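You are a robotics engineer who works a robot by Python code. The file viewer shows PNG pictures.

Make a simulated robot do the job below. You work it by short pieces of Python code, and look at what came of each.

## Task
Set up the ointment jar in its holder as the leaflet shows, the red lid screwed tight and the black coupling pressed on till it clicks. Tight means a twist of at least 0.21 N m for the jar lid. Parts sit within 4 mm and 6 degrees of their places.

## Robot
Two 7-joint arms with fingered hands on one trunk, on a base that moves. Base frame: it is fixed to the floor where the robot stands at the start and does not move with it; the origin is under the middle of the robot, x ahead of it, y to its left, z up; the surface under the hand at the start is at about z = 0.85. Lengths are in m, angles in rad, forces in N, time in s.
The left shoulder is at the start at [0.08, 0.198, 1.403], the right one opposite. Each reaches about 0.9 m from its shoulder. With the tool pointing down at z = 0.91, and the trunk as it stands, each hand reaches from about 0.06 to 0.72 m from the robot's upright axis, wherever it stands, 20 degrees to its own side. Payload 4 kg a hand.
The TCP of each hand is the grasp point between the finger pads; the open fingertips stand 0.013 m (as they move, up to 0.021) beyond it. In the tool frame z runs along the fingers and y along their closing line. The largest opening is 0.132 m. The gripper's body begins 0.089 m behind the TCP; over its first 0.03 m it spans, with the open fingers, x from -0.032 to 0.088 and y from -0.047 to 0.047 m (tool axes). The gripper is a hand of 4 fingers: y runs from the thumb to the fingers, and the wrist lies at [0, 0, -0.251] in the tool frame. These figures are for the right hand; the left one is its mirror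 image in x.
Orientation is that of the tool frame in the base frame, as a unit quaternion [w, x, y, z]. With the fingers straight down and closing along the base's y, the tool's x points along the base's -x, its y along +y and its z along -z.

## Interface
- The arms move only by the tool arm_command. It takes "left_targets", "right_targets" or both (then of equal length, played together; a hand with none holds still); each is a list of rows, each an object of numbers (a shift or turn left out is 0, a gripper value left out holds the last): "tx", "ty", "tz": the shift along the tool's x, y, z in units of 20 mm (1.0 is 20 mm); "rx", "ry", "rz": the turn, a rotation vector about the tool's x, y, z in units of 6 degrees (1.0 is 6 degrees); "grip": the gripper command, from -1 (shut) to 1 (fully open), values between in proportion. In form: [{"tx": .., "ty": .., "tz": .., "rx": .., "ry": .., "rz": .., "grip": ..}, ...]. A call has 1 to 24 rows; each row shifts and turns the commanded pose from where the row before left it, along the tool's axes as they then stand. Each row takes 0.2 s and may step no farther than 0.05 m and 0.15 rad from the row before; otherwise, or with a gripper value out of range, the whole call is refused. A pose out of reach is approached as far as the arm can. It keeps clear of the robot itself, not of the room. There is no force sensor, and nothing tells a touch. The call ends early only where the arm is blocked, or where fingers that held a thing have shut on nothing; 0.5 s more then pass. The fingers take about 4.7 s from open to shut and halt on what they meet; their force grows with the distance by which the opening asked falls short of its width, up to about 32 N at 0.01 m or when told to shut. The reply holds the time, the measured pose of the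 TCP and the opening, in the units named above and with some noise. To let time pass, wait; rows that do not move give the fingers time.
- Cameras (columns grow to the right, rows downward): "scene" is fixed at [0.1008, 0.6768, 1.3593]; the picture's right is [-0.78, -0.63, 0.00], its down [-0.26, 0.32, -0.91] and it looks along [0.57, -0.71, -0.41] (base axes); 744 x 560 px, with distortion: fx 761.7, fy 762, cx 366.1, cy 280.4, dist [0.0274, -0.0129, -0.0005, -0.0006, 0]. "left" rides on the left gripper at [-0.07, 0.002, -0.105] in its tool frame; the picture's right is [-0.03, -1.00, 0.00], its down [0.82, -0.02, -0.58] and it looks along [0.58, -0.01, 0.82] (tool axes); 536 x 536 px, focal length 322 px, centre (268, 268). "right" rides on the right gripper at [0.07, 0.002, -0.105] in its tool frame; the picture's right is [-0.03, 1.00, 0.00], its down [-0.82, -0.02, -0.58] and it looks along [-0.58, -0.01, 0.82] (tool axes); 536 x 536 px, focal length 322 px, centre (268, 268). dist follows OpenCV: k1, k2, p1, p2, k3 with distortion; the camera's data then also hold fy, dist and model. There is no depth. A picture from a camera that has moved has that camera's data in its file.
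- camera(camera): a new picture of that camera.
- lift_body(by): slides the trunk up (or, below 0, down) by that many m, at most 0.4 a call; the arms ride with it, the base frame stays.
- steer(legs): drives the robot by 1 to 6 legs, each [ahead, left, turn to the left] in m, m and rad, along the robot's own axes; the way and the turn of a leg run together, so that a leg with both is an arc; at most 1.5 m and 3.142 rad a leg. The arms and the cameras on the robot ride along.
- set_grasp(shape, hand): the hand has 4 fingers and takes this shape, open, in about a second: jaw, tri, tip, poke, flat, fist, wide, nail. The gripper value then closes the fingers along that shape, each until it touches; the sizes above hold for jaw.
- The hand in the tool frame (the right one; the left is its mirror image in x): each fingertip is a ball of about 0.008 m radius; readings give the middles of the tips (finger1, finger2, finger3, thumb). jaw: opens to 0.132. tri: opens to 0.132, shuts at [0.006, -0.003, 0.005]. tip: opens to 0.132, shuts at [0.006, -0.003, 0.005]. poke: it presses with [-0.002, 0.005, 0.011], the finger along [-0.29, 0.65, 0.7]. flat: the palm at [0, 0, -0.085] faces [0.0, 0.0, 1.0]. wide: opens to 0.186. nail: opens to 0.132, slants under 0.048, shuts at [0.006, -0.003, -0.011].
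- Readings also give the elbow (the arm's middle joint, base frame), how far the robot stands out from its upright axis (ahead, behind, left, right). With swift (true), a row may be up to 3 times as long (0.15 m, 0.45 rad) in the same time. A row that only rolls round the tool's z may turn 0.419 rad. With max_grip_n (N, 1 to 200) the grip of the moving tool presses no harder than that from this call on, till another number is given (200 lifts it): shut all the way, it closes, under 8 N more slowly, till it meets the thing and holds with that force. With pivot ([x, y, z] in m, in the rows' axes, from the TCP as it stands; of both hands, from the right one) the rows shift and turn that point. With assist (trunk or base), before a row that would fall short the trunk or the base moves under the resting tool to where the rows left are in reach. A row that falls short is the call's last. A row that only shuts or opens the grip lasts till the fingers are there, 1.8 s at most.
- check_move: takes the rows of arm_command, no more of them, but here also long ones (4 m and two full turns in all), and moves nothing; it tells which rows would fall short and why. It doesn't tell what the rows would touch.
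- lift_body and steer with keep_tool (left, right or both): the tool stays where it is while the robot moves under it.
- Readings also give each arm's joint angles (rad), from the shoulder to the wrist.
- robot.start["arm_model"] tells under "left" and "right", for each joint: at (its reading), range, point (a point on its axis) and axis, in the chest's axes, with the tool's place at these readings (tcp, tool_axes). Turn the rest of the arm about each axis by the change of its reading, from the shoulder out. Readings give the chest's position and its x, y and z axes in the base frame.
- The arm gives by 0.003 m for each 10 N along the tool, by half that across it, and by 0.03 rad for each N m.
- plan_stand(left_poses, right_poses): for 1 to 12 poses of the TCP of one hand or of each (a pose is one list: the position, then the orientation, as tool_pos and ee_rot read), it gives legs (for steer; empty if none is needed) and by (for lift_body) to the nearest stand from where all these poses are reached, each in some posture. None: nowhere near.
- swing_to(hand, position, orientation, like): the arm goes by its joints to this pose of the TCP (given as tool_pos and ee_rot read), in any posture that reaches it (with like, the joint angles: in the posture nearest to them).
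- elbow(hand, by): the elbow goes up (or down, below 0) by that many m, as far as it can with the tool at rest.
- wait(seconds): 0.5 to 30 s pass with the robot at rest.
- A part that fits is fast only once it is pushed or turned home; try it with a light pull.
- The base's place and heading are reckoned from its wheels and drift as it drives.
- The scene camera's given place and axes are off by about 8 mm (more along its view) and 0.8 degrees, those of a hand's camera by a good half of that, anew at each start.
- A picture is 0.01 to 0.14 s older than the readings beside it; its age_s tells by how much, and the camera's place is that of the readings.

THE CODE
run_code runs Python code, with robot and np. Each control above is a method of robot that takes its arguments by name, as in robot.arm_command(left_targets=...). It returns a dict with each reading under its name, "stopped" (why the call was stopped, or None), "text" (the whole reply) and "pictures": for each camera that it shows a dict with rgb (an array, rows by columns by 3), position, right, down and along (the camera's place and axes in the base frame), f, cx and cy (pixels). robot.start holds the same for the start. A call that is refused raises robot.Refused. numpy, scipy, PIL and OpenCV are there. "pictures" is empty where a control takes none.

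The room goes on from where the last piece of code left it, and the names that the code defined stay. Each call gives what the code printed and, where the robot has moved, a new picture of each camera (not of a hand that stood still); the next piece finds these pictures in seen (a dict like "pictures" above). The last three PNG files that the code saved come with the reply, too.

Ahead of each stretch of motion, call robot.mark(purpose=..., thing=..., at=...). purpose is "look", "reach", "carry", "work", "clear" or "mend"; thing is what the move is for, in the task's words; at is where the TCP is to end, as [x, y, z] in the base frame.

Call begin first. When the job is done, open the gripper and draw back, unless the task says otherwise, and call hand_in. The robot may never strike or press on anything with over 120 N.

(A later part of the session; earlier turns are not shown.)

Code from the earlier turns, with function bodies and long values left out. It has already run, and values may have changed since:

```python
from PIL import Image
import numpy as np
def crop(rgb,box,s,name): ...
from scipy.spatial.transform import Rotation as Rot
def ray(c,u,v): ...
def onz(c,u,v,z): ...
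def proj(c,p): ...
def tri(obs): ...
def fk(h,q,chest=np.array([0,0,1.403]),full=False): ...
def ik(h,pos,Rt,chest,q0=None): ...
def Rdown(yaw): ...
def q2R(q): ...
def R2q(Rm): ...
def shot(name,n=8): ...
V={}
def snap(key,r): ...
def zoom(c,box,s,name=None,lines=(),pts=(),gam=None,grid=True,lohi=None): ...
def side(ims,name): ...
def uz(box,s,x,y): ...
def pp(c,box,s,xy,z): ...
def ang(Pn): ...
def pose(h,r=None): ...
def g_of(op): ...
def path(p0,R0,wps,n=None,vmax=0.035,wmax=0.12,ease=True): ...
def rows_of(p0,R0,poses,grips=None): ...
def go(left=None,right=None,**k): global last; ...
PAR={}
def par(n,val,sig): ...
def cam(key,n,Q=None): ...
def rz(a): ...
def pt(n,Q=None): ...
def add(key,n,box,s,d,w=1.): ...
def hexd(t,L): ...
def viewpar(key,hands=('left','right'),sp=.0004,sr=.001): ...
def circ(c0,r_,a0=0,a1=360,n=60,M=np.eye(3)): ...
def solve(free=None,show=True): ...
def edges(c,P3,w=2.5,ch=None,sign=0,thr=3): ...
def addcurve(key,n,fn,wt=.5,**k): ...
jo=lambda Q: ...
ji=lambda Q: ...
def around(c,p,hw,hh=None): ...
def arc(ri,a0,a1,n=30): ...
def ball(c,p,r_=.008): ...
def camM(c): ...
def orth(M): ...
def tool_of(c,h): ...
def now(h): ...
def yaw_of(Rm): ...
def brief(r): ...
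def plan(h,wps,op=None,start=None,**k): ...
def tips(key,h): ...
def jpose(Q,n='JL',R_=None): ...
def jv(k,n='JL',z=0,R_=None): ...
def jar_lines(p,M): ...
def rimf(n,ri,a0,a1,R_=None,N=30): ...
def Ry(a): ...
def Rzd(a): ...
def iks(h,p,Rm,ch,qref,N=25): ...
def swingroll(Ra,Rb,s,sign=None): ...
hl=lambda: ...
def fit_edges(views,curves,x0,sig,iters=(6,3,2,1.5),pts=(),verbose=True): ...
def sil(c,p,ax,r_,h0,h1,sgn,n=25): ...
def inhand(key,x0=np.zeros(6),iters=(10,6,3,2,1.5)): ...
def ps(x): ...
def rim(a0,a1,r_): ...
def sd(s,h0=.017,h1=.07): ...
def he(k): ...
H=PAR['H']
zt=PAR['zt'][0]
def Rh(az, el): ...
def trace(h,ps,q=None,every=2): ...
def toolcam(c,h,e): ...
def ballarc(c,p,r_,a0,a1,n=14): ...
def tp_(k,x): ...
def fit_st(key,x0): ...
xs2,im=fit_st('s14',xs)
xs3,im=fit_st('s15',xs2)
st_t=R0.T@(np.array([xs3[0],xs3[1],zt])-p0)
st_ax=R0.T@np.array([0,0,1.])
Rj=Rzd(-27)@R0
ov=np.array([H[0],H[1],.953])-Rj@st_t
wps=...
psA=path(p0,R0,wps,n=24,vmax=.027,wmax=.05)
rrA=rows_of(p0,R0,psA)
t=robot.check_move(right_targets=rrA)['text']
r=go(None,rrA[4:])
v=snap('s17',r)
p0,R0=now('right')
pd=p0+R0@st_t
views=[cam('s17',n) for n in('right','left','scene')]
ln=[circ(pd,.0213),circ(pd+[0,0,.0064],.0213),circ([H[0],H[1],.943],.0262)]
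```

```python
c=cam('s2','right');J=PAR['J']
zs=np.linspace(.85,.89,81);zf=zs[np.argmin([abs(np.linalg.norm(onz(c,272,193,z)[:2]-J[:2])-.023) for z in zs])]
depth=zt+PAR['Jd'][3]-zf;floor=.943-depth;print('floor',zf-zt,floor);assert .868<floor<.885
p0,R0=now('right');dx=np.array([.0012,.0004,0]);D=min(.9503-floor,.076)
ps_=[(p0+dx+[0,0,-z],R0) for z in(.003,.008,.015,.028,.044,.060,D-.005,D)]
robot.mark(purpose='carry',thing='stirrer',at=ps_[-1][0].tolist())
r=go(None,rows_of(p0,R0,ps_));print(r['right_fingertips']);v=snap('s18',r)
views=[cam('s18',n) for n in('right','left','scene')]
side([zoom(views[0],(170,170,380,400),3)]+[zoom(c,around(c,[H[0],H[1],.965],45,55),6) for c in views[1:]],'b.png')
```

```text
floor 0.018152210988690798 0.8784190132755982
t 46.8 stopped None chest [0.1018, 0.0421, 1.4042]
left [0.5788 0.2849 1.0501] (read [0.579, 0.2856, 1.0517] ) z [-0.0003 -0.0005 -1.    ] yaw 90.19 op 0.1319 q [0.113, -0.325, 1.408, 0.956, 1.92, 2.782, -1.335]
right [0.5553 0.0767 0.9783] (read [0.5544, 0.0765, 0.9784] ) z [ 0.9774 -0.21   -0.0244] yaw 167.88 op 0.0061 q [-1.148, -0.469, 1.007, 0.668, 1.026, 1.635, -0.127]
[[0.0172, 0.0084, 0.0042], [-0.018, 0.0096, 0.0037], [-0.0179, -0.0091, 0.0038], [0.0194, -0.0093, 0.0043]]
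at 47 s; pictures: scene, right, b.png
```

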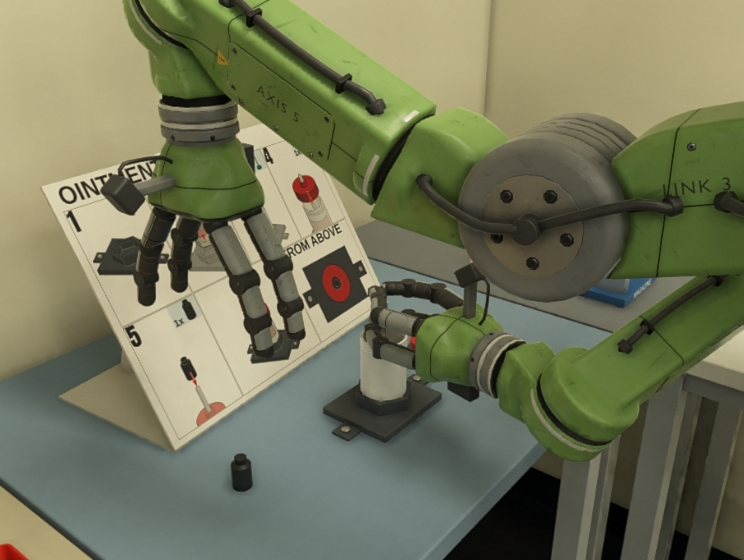

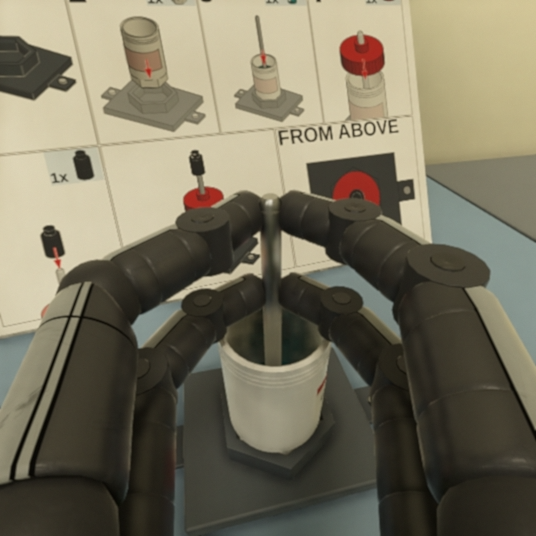

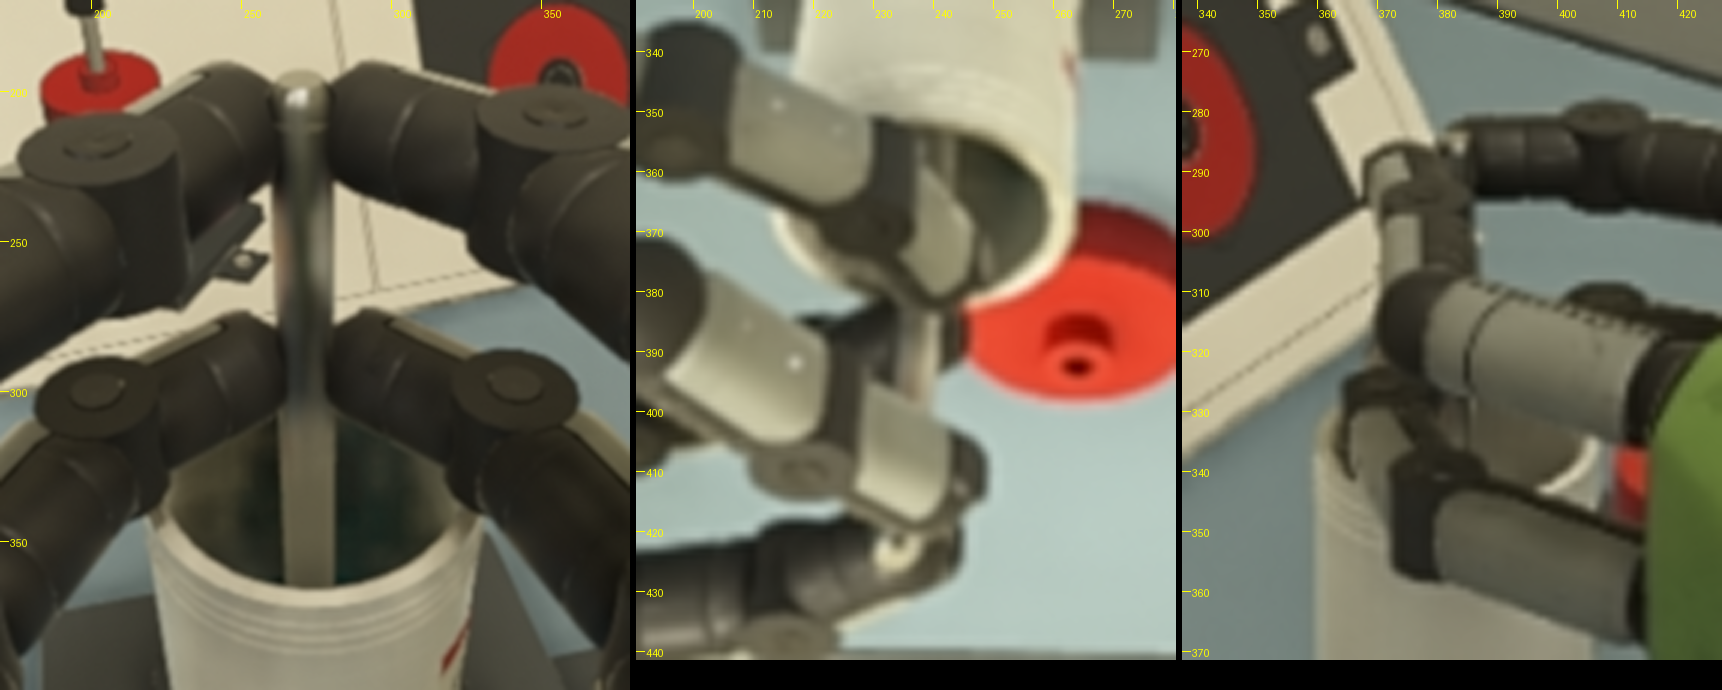

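```python
p0,R0=now('right');LID=np.r_[PAR['L'][:2],zt];Rl=Rdown(200);PX=np.array([.018,0,.005])
hov=LID+[0,0,.055]-Rl@PX
pa=p0-[0,0,.0015]
wps=[(pa-R0[:,2]*.04+[0,0,.008],Rh(-12,5)),([.505,-.015,.985],Rh(-5,35)),([.555,-.075,.95],Rh(12,74)),(hov,Rl)]
psB=path(pa,R0,wps,vmax=.03,wmax=.125);print(len(psB),np.abs(Rh(20,90)-Rl).max())
trace('right',psB)
rr=rows_of(p0,R0,[(pa,R0)])+[{'grip':g_of(.026)}]+rows_of(pa,R0,psB,np.linspace(g_of(.03),g_of(.082),len(psB)))
t=robot.check_move(right_targets=rr)['text'];print(t);assert 'every row' in t
robot.mark(purpose='clear',thing='stirrer',at=wps[0][0].tolist())
r=go(None,rr[:2]);assert r['stopped'] is None and r['right_opening']>.02
snap('s19',r)
robot.mark(purpose='reach',thing='red lid',at=hov.tolist())
r=go(None,rr[2:],max_grip_n=200);print(r['right_fingertips']);v=snap('s20',r);Image.fromarray(v['left']['rgb']).save('a.png')
```

```text
16 2.220446049250313e-16
   1 [0.5394 0.0814 0.9806] [-1.2  -0.5   1.03  0.68  1.05  1.68 -0.16] 0.0
   3 [0.512  0.0768 0.9857] [-1.26 -0.69  1.18  0.83  1.22  1.69 -0.29] 0.0
   5 [0.5063 0.0228 0.9854] [-1.13 -1.05  1.33  1.15  1.55  1.46 -0.42] 0.0
   7 [ 0.5055 -0.021   0.9846] [-0.87 -1.14  1.18  1.56  1.98  1.3  -0.81] 0.0
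   9 [ 0.5184 -0.0481  0.9778] [-0.54 -1.13  1.23  1.6   2.4   1.31 -1.36] 0.0
   11 [ 0.5396 -0.0684  0.9644] [-0.3  -1.01  1.37  1.39  2.59  1.54 -1.84] 0.0
   13 [ 0.5569 -0.075   0.9472] [-0.21 -0.77  1.44  1.07  2.58  1.8  -2.15] 0.0
   15 [ 0.5676 -0.0743  0.9189] [-0.2  -0.48  1.39  0.75  2.5   1.96 -2.33] 0.0
   16 [ 0.5699 -0.0738  0.9108] [-0.21 -0.41  1.35  0.68  2.49  1.99 -2.37] 0.0
every row is in reach
right fingertips at the last pose, as now bent (base frame): [[0.589, -0.075, 0.906], [0.556, -0.088, 0.906], [0.55, -0.071, 0.906], [0.584, -0.058, 0.906]]
t 48.3 stopped None chest [0.1019, 0.0422, 1.4042]
left [0.5789 0.285  1.0501] (read [0.5791, 0.2857, 1.0518] ) z [-0.0002 -0.0005 -1.    ] yaw 90.20 op 0.1319 q [0.113, -0.325, 1.408, 0.956, 1.92, 2.782, -1.335]
right [0.5566 0.079  0.9755] (read [0.5551, 0.0764, 0.9769] ) z [ 0.9771 -0.2113 -0.0256] yaw 167.81 op 0.0253 q [-1.148, -0.466, 1.002, 0.665, 1.026, 1.635, -0.122]
t 52.0 stopped None chest [0.1036, 0.042, 1.4003]
left [0.5791 0.2847 1.0502] (read [0.5794, 0.2854, 1.0518] ) z [ 0.0001  0.     -1.    ] yaw 90.18 op 0.1319 q [0.113, -0.332, 1.431, 0.946, 1.911, 2.793, -1.346]
right [ 0.5698 -0.0729  0.9089] (read [0.5702, -0.0746, 0.9098] ) z [-0.0058  0.0054 -1.    ] yaw -159.74 op 0.0814 q [-0.204, -0.433, 1.429, 0.613, 2.499, 1.97, -2.365]
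[[0.0176, 0.0487, 0.0049], [-0.0177, 0.0491, 0.0055], [-0.0186, -0.0482, 0.0046], [0.0184, -0.049, 0.0046]]
at 52 s; pictures: scene, right, a.png
```

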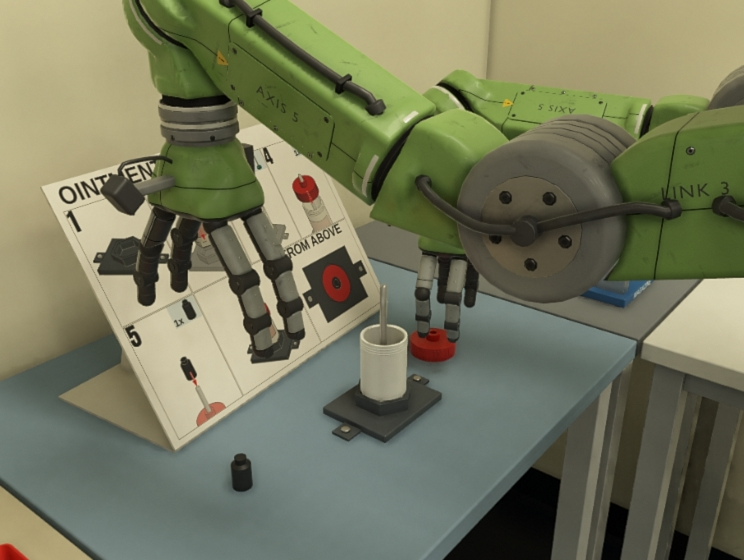

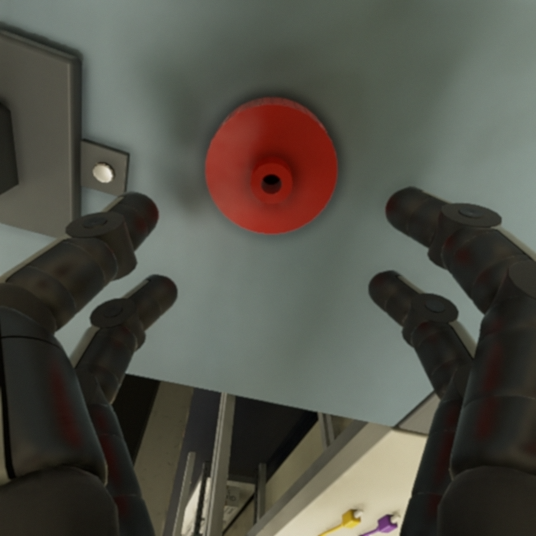

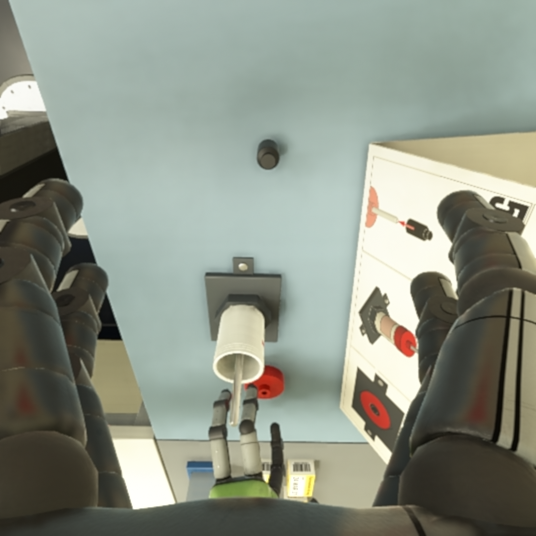

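```python
RED=(1,-.5,-.5)
def azim(c,p): d=c['position']-p;return np.degrees(np.arctan2(d[1],d[0]))
def lid_curves(i,c,ctr,ax=lambda x:np.eye(3),dims=None,hole=True,wt=1):
    a=azim(c,LID);D=(lambda x:x[2:8]) if dims is None else (lambda x:dims)
    L=[(i,lambda x,c:circ(ctr(x)+ax(x)[:,2]*D(x)[1],D(x)[0],a+95,a+265,30,ax(x)),{'ch':RED,'wt':wt}),
       (i,lambda x,c:circ(ctr(x),D(x)[0],a-45,a+45,16,ax(x)),{'ch':RED,'wt':wt}),
       (i,lambda x,c:circ(ctr(x)+ax(x)[:,2]*D(x)[1],D(x)[0],a-50,a+50,16,ax(x)),{'wt':.5*wt,'wmax':1.5})]
    if hole: L+=[(i,lambda x,c:circ(ctr(x)+ax(x)[:,2]*D(x)[3],D(x)[4],0,345,24,ax(x)),{'wmax':3})]
    return L
views=[cam('s2','scene'),cam('s2','left'),cam('s1','right'),cam('s20','right')]
ctr=lambda x:np.array([x[0],x[1],zt]);ctr2=lambda x:np.array([x[8],x[9],zt+x[10]])
cur=sum([lid_curves(i,views[i],ctr,hole=False) for i in range(3)],[])+lid_curves(3,views[3],ctr2)
g0=onz(views[3],271.5,183,zt+.0255)
xl,E=fit_edges(views,cur,[*LID[:2],.029,.018,.009,.0255,.0047,0,g0[0],g0[1],0],[.003]*2+[.002]*6+[.003,.003,.002],(4,3,2,1.5))
LD=xl[2:8]
def lid_lines(p,M=np.eye(3)): return [circ(p,LD[0],M=M),circ(p+M[:,2]*LD[1],LD[0],M=M),circ(p+M[:,2]*LD[3],LD[2],M=M),circ(p+M[:,2]*LD[3],LD[4],M=M)]
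side([zoom(views[3],(195,85,350,245),5,lines=lid_lines(ctr2(xl)),pts=E[3]),zoom(views[0],around(views[0],LID+[0,0,.01],30),8,lines=lid_lines(ctr(xl))),zoom(views[1],around(views[1],LID+[0,0,.01],30),8,lines=lid_lines(ctr(xl)))],'a.png')
cs=cam('s20','scene');cl=cam('s20','left');ln=[np.array([[H[0],H[1],.93],[H[0],H[1],1.0]]),circ([H[0],H[1],.943],.0262)]
side([zoom(cs,(350,275,420,360),10,lines=ln),zoom(cl,(205,345,275,435),10,lines=ln)],'b.png')
```

```text
fit [ 0.5871 -0.0677  0.0297  0.0158  0.009   0.0256  0.0043  0.      0.5866
 -0.0668  0.0004] sd [0.0002 0.0002 0.0001 0.0002 0.002  0.0003 0.0001 0.002  0.0002 0.0001
 0.0006] med res 0.14 [30, 16, 16, 30, 16, 16, 30, 16, 16, 30, 16, 15, 24]
at 52 s; pictures: a.png, b.png
```

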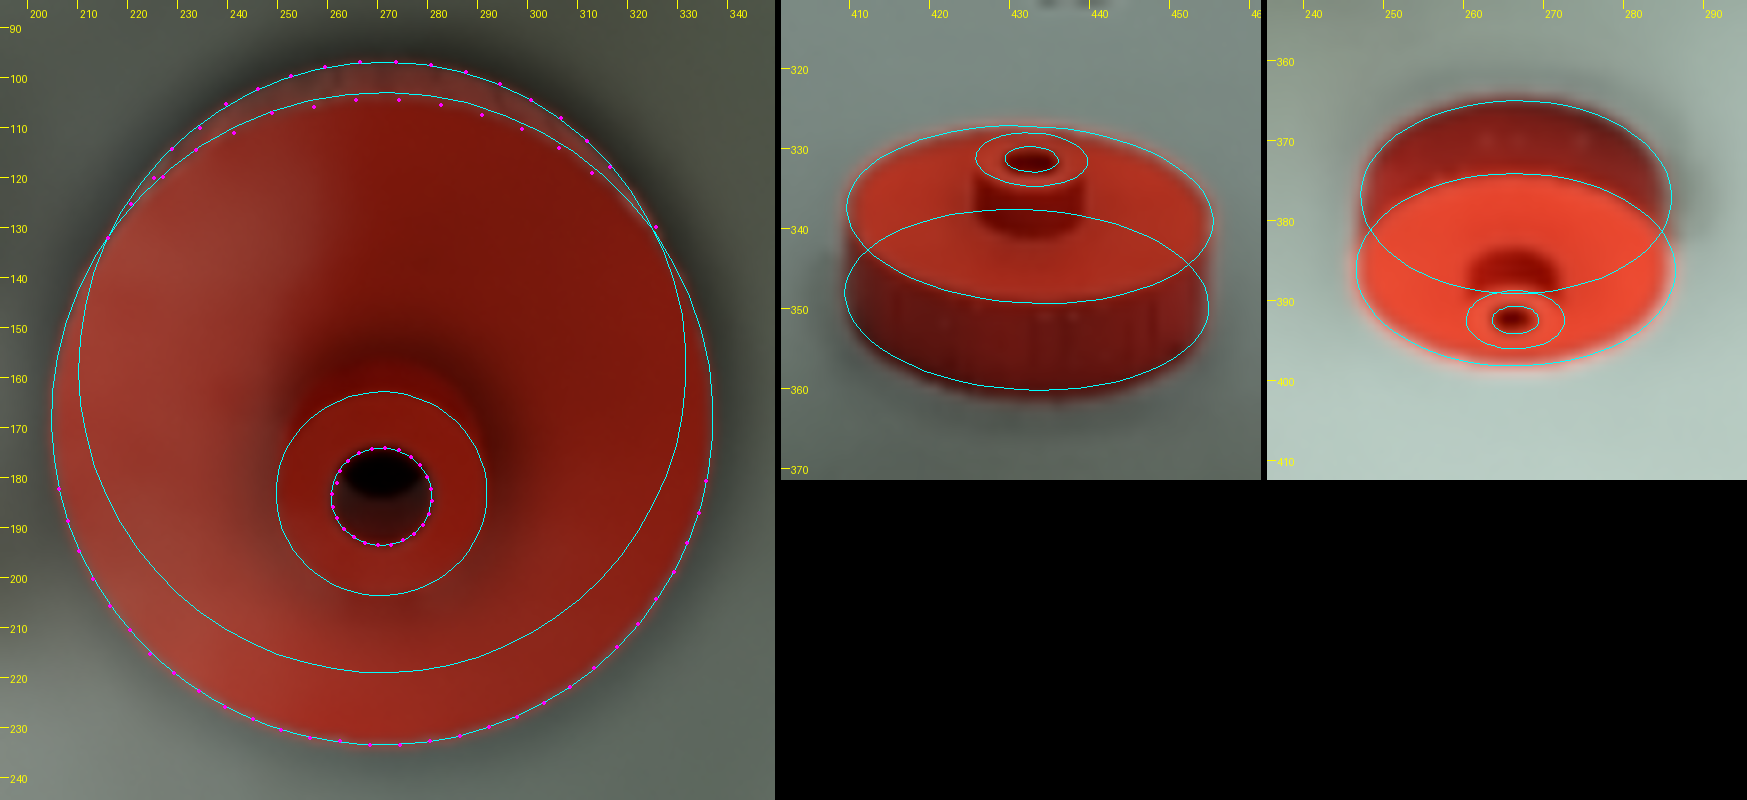

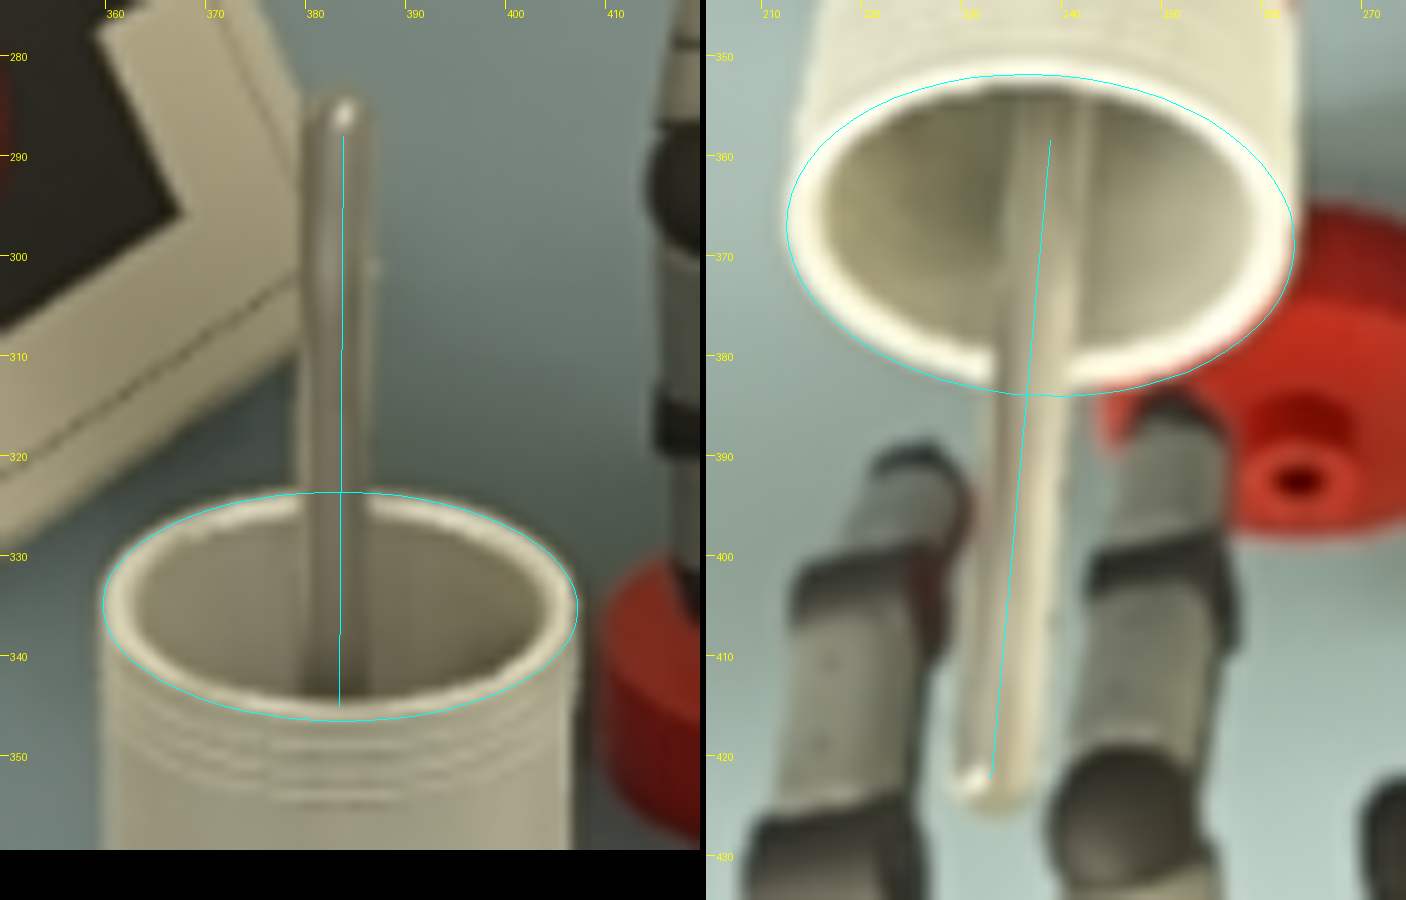

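```python
LID=np.array([xl[8],xl[9],zt]);p0,R0=now('right')
gl=LID+[0,0,.0108]-Rl@PX
robot.mark(purpose='reach',thing='red lid',at=gl.tolist())
r=go(None,plan('right',[(gl,Rl)],n=4,op=(.082,.074)));print(gl,r['right_fingertips']);v=snap('s21',r)
def fit_lid(key,p,M=np.eye(3),sig=[.003]*3+[.1,.1],iters=(6,4,2.5,1.5)):
    c=cam(key,'right');tp,tR=tool_of(V[key]['right'],'right');a=np.degrees(np.arctan2(tR[1,0],tR[0,0]))
    ctr=lambda x:p+x[:3];ax=lambda x:Rot.from_rotvec([x[3],x[4],0]).as_matrix()@M
    top=lambda x:ctr(x)+ax(x)[:,2]*LD[1]
    cur=[(0,lambda x,c:circ(top(x),LD[0],a+110,a+250,40,ax(x)),{'ch':RED}),(0,lambda x,c:circ(ctr(x),LD[0],a-40,a+40,25,ax(x)),{'ch':RED}),
         (0,lambda x,c:circ(top(x),LD[0],a+60,a+72,5,ax(x)),{'ch':RED}),(0,lambda x,c:circ(top(x),LD[0],a-72,a-60,5,ax(x)),{'ch':RED}),
         (0,lambda x,c:circ(ctr(x)+ax(x)[:,2]*LD[3],LD[4],0,345,24,ax(x)),{'ch':(1,0,0)})]
    x,E=fit_edges([c],cur,np.zeros(5),sig,iters);pp_,MM=ctr(x),ax(x)
    print('lid',pp_,'axis',MM[:,2],'in tool',tR.T@(pp_-tp),tR.T@MM[:,2])
    return pp_,MM,zoom(c,(160,100,385,310),3.5,lines=lid_lines(pp_,MM),pts=E[0],gam=.8)
pl,Ml,im=fit_lid('s21',LID);im.save('a.png')
```

```text
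t 53.1 stopped None chest [0.1034, 0.0419, 1.4003]
left [0.5792 0.2846 1.0501] (read [0.5794, 0.2854, 1.0517] ) z [-0.0005 -0.0001 -1.    ] yaw 90.19 op 0.1319 q [0.113, -0.33, 1.429, 0.944, 1.911, 2.793, -1.344]
right [ 0.5698 -0.0728  0.8679] (read [0.5702, -0.0746, 0.868] ) z [ 0.0045 -0.0005 -1.    ] yaw -160.35 op 0.073 q [-0.208, -0.386, 1.299, 0.613, 2.559, 1.84, -2.286]
[ 0.5697 -0.0729  0.8666] [[0.0178, 0.0443, 0.005], [-0.0178, 0.0442, 0.0057], [-0.0179, -0.0446, 0.0046], [0.0188, -0.0457, 0.0048]]
fit [-0.0005 -0.0003  0.001  -0.0017  0.0014] sd [0.0001 0.0001 0.0001 0.0029 0.0028] med res 0.10 [40, 25, 5, 5, 24]
lid [ 0.5861 -0.0671  0.8518] axis [0.0014 0.0017 1.    ] in tool [0.0172 0.     0.0162] [ 0.006   0.0008 -1.    ]
at 53 s; pictures: scene, right, a.png
```

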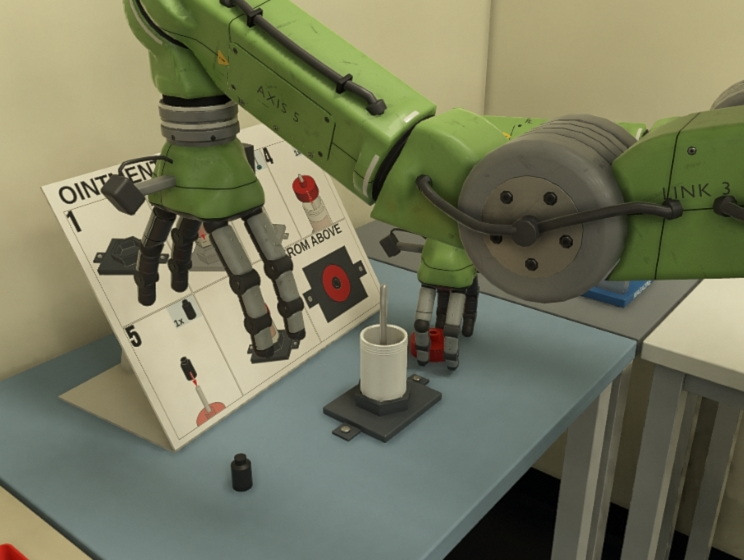

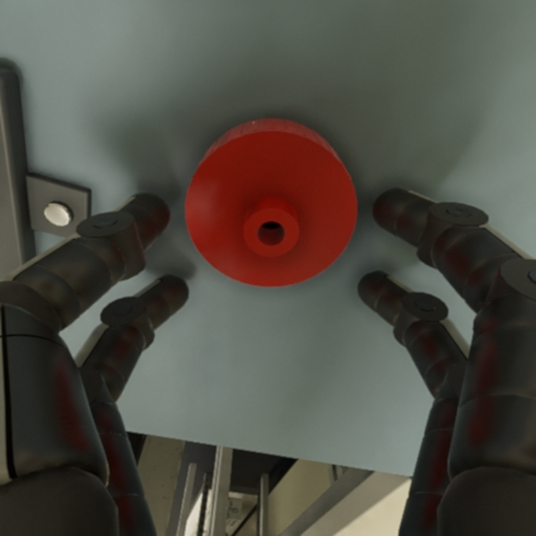

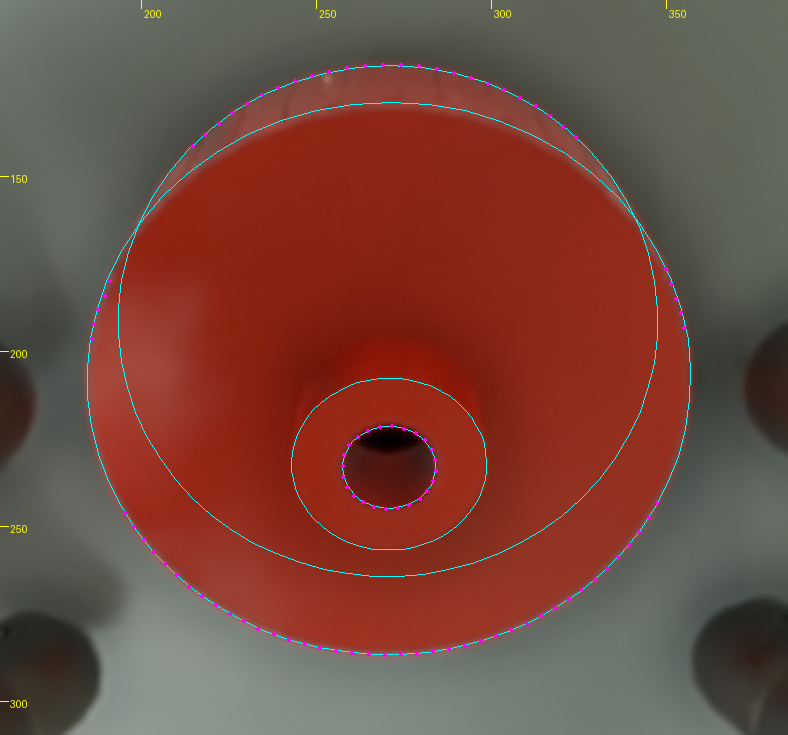

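```python
r=go(None,[{'tx':-.04,'tz':.04,'grip':g_of(.069)},{'grip':g_of(.048)}]);print(r['right_fingertips']);v=snap('s22',r)
pl,Ml,i1=fit_lid('s22',pl)
tp,tR=now('right');lt=tR.T@(pl-tp);lR=tR.T@Ml
if abs(lt[0]-.018)<.003 and Ml[2,2]>.995 and r['right_opening']>.045:
    robot.mark(purpose='carry',thing='red lid',at=(tp+[0,0,.012]).tolist())
    r=go(None,[{'tz':-.25},{'tz':-.35}]);print(r['right_fingertips']);v=snap('s23',r)
    tp,tR=now('right');pl,Ml,i2=fit_lid('s23',tp+tR@lt,tR@lR);side([i1,i2],'a.png')
else: i1.save('a.png')
```

```text
t 54.6 stopped None chest [0.1032, 0.0419, 1.4003]
left [0.579  0.2846 1.0501] (read [0.5793, 0.2854, 1.0517] ) z [-0.0004 -0.0001 -1.    ] yaw 90.19 op 0.1319 q [0.113, -0.33, 1.429, 0.944, 1.911, 2.793, -1.346]
right [ 0.57   -0.073   0.8664] (read [0.57, -0.0738, 0.8669] ) z [ 0.0058 -0.0005 -1.    ] yaw -160.22 op 0.0428 q [-0.208, -0.387, 1.295, 0.614, 2.56, 1.834, -2.285]
[[0.0178, 0.0354, 0.0053], [-0.0181, 0.0071, -0.0014], [-0.0174, -0.0084, -0.0021], [0.019, -0.0334, 0.0043]]
fit [ 0.001  -0.001   0.0011  0.0038  0.0092] sd [0.0001 0.0001 0.0001 0.0031 0.0029] med res 0.17 [40, 25, 5, 5, 24]
lid [ 0.5871 -0.0681  0.8529] axis [ 0.0092 -0.0038  1.    ] in tool [0.0177 0.0011 0.0136] [ 0.0126  0.0092 -0.9999]
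at 55 s; pictures: scene, right, a.png
```

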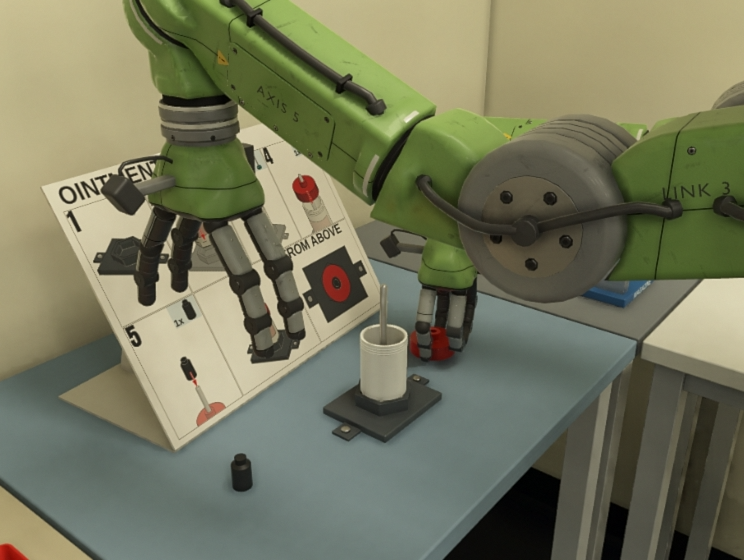

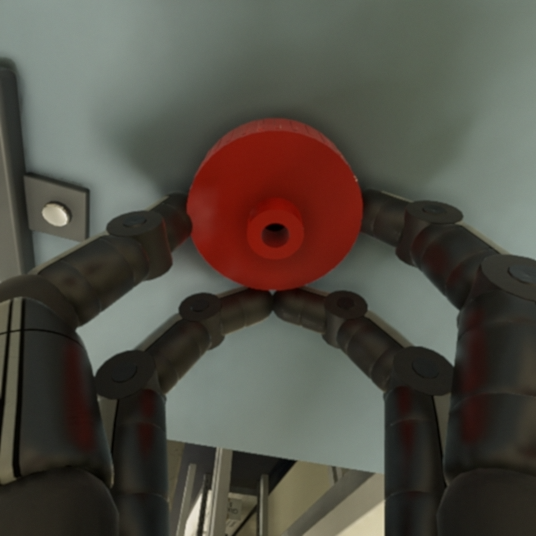

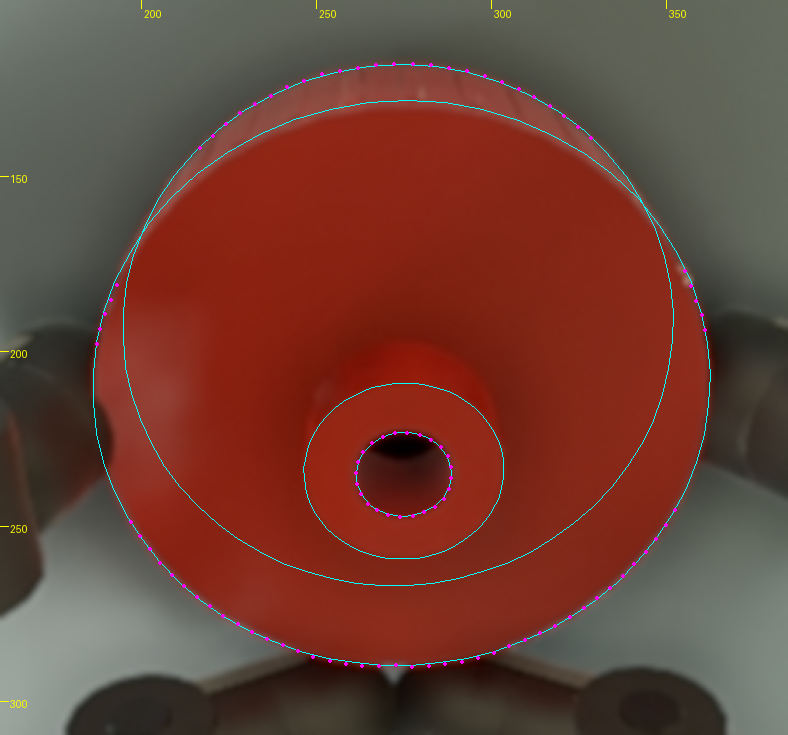

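```python
tp,tR=now('right')
robot.mark(purpose='carry',thing='red lid',at=(tp+[0,0,.015]).tolist())
r=go(None,[{'tz':-.2},{'tz':-.3},{'tz':-.25}]);print(r['right_fingertips']);v=snap('s23',r)
tp,tR=now('right');pl,Ml,i2=fit_lid('s23',tp+tR@lt,tR@lR);side([i1,i2],'a.png')
```

```text
t 55.7 stopped None chest [0.1031, 0.0419, 1.4003]
left [0.579  0.2846 1.0501] (read [0.5792, 0.2854, 1.0517] ) z [-0.0004 -0.0001 -1.    ] yaw 90.19 op 0.1319 q [0.113, -0.33, 1.429, 0.944, 1.911, 2.793, -1.346]
right [ 0.569  -0.0724  0.8812] (read [0.5684, -0.0746, 0.8815] ) z [ 0.0062 -0.0009 -1.    ] yaw -160.30 op 0.0493 q [-0.208, -0.408, 1.339, 0.625, 2.539, 1.878, -2.306]
[[0.0174, 0.0359, 0.0061], [-0.0182, 0.0278, 0.004], [-0.0179, -0.0282, 0.0055], [0.0193, -0.034, 0.005]]
fit [ 0.0001 -0.0001 -0.001  -0.0039 -0.0066] sd [0.0001 0.0001 0.0001 0.003  0.0029] med res 0.13 [40, 25, 5, 5, 24]
lid [ 0.5862 -0.0676  0.8667] axis [0.0022 0.0003 1.    ] in tool [0.0178 0.0013 0.0146] [ 0.0077  0.0033 -1.    ]
at 56 s; pictures: scene, right, a.png
```

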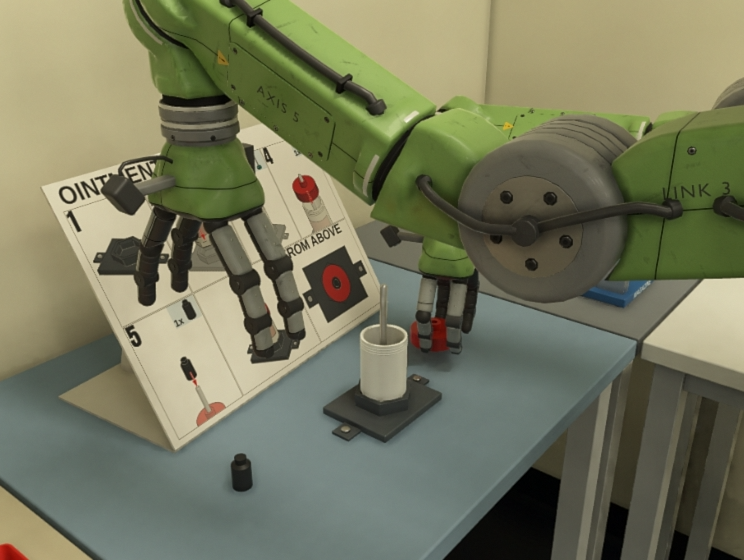

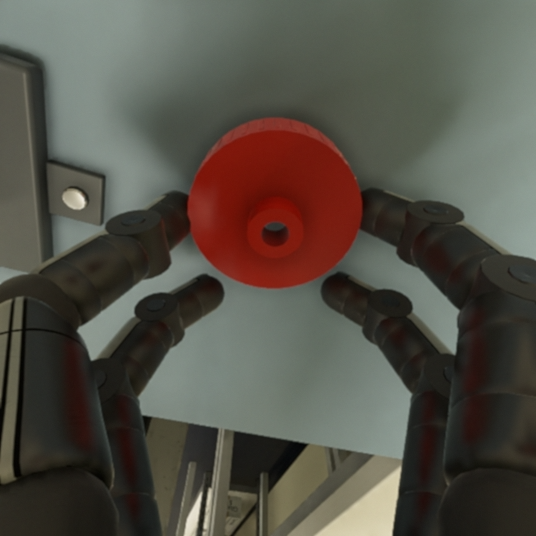

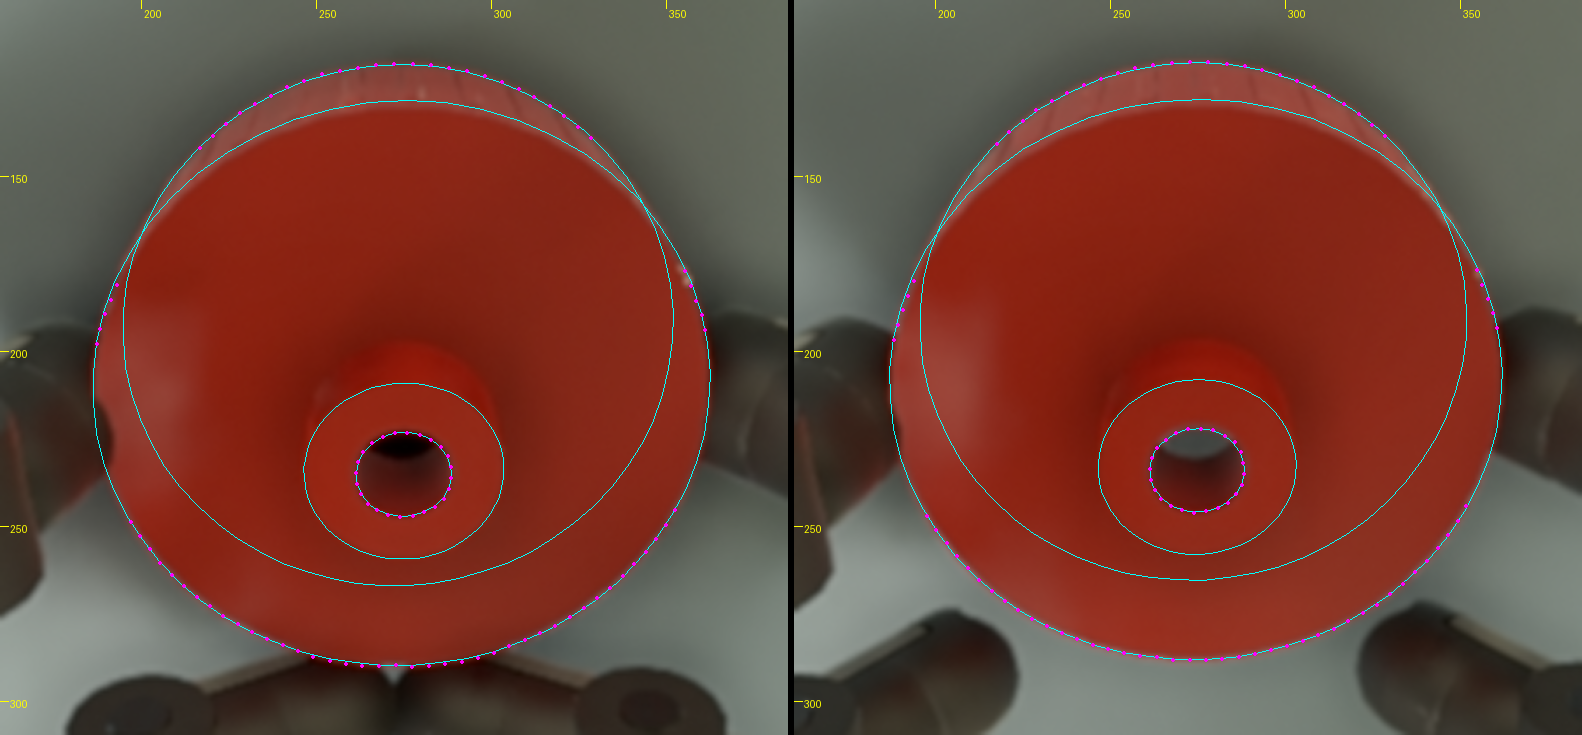

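```python
r=go(None,[{'grip':-1}],max_grip_n=14);print(r['right_fingertips']);v=snap('s24',r)
tp,tR=now('right');pl,Ml,i2=fit_lid('s24',pl,Ml);i2.save('a.png')
```

```text
t 56.4 stopped None chest [0.1032, 0.0419, 1.4003]
left [0.579  0.2846 1.0501] (read [0.5792, 0.2853, 1.0517] ) z [-0.0004 -0.0002 -1.    ] yaw 90.19 op 0.1319 q [0.113, -0.33, 1.429, 0.944, 1.911, 2.793, -1.346]
right [ 0.5689 -0.0723  0.8811] (read [0.5683, -0.0746, 0.8813] ) z [ 0.0054 -0.0008 -1.    ] yaw -160.32 op 0.0413 q [-0.208, -0.408, 1.339, 0.625, 2.539, 1.878, -2.306]
[[0.018, 0.0355, 0.0045], [-0.0176, 0.0077, -0.0021], [-0.0185, -0.0092, -0.0012], [0.0196, -0.0327, 0.0051]]
fit [ 0.     -0.0002  0.     -0.0014  0.0055] sd [0.0001 0.0001 0.0001 0.0033 0.0032] med res 0.18 [40, 25, 5, 5, 24]
lid [ 0.5862 -0.0678  0.8667] axis [0.0076 0.0018 1.    ] in tool [0.0178 0.0015 0.0144] [ 0.0126  0.0035 -0.9999]
at 56 s; pictures: scene, right, a.png
```

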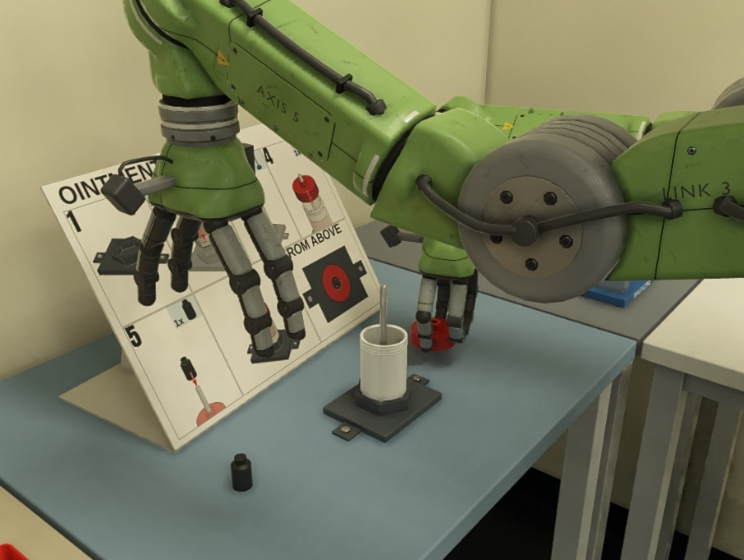

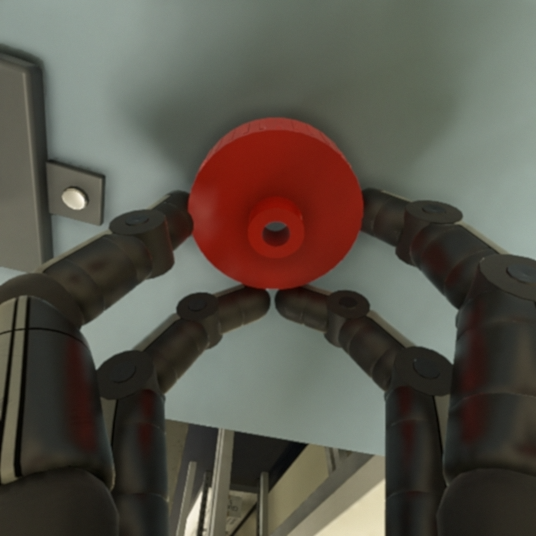

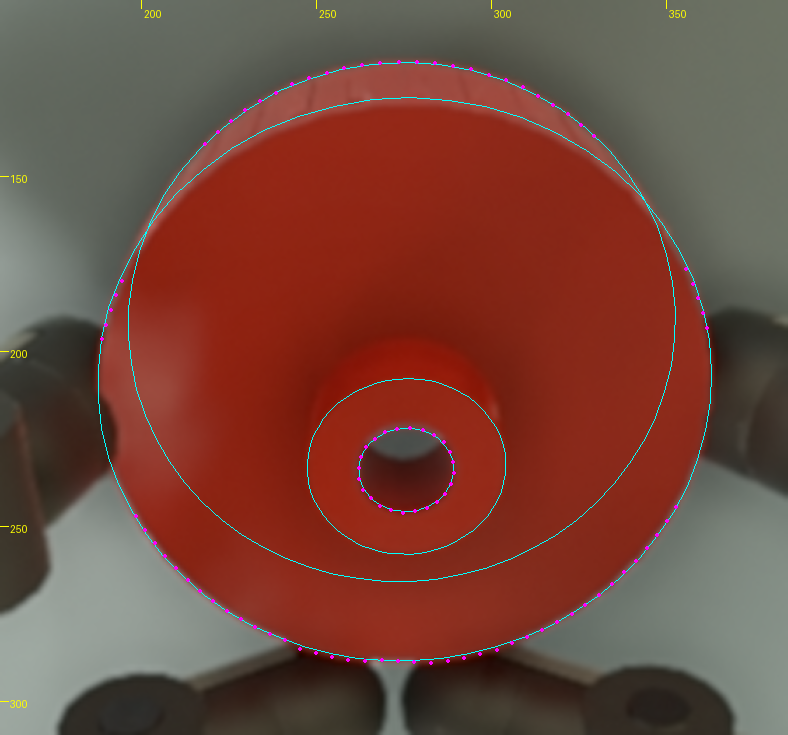

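```python
tp,tR=now('right');lt=tR.T@(pl-tp);lax=np.array([.009,.0035,-1]);lax/=np.linalg.norm(lax);lR=tR.T@Ml
def level(Rm,ax,target=np.array([0,0,1.])):
    a=Rm@ax;return Rot.from_rotvec(np.cross(a,target)).as_matrix()@Rm
SH=np.array([.5582,.0760,1.004]);Rp=level(Rdown(220),lax)
wl=[([.583,-.055,.94],Rdown(205)),([.574,-.005,1.008],Rdown(213)),([.563,.045,1.02],Rdown(219)),(SH+[0,0,.006],Rp)]
wps=[(np.array(p)-R_@lt,R_) for p,R_ in wl]
psC=path(tp,tR,wps,vmax=.025);trace('right',psC,every=4);rr=rows_of(tp,tR,psC)
t=robot.check_move(right_targets=rr)['text'];print(t);assert 'every row' in t
robot.mark(purpose='carry',thing='red lid',at=wps[-1][0].tolist())
r=go(None,rr);print(r['right_fingertips']);v=snap('s25',r)
tp,tR=now('right');pl,Ml,i2=fit_lid('s25',tp+tR@lt,tR@lR)
cs=cam('s25','scene');cl=cam('s25','left');ln=lid_lines(pl,Ml)+[np.array([SH-[0,0,.06],SH])]
side([zoom(cs,(340,245,430,345),8,lines=ln),zoom(cl,(185,375,280,475),8,lines=ln)],'b.png')
side([zoom(cs,(340,245,430,345),8),zoom(cl,(185,375,280,475),8)],'c.png')
zoom(cam('s25','right'),(130,20,420,320),4,'a.png',lines=lid_lines(pl,Ml)+[np.array([pt(('pt',a,b)) for a,b in[(1,1),(1,-1),(-1,-1),(-1,1),(1,1)]])],pts=[pt(('s',1)),pt(('s',-1))],gam=.7)
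```

```text
1 [ 0.5688 -0.072   0.8919] [-0.21 -0.42  1.37  0.62  2.53  1.91 -2.33] 0.0
   5 [ 0.5647 -0.0524  0.9769] [-0.26 -0.48  1.62  0.6   2.39  2.15 -2.53] 0.0
   9 [0.5522 0.0153 1.032 ] [-0.43 -0.4   1.65  0.62  2.24  2.39 -2.68] 0.0
   12 [0.5435 0.0657 1.0242] [-0.55 -0.31  1.56  0.62  2.26  2.36 -2.6 ] 0.0
every row is in reach
right fingertips at the last pose, as now bent (base frame): [[0.58, 0.049, 1.021], [0.535, 0.047, 1.026], [0.524, 0.06, 1.026], [0.537, 0.102, 1.02]]
t 59.3 stopped None chest [0.1033, 0.0425, 1.4]
left [0.5791 0.2851 1.05  ] (read [0.5793, 0.2858, 1.0516] ) z [-0.0003 -0.0005 -1.    ] yaw 90.18 op 0.1319 q [0.113, -0.34, 1.454, 0.922, 1.937, 2.763, -1.318]
right [0.5431 0.0656 1.0242] (read [0.5432, 0.0638, 1.0241] ) z [ 0.0088  0.0021 -1.    ] yaw -139.75 op 0.0412 q [-0.548, -0.291, 1.478, 0.724, 2.196, 2.443, -2.667]
[[0.018, 0.0355, 0.0045], [-0.0187, 0.0088, -0.0012], [-0.0185, -0.0092, -0.0012], [0.0196, -0.0327, 0.0051]]
fit [-0.     -0.     -0.0001  0.0034  0.0004] sd [0.0001 0.0001 0.0002 0.0043 0.0046] med res 0.37 [40, 25, 2, 5, 22]
lid [0.5578 0.0759 1.0099] axis [ 0.0034 -0.      1.    ] in tool [0.0177 0.0015 0.0145] [ 0.0107  0.0063 -0.9999]
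at 59 s; pictures: scene, right, b.png, c.png, a.png
```

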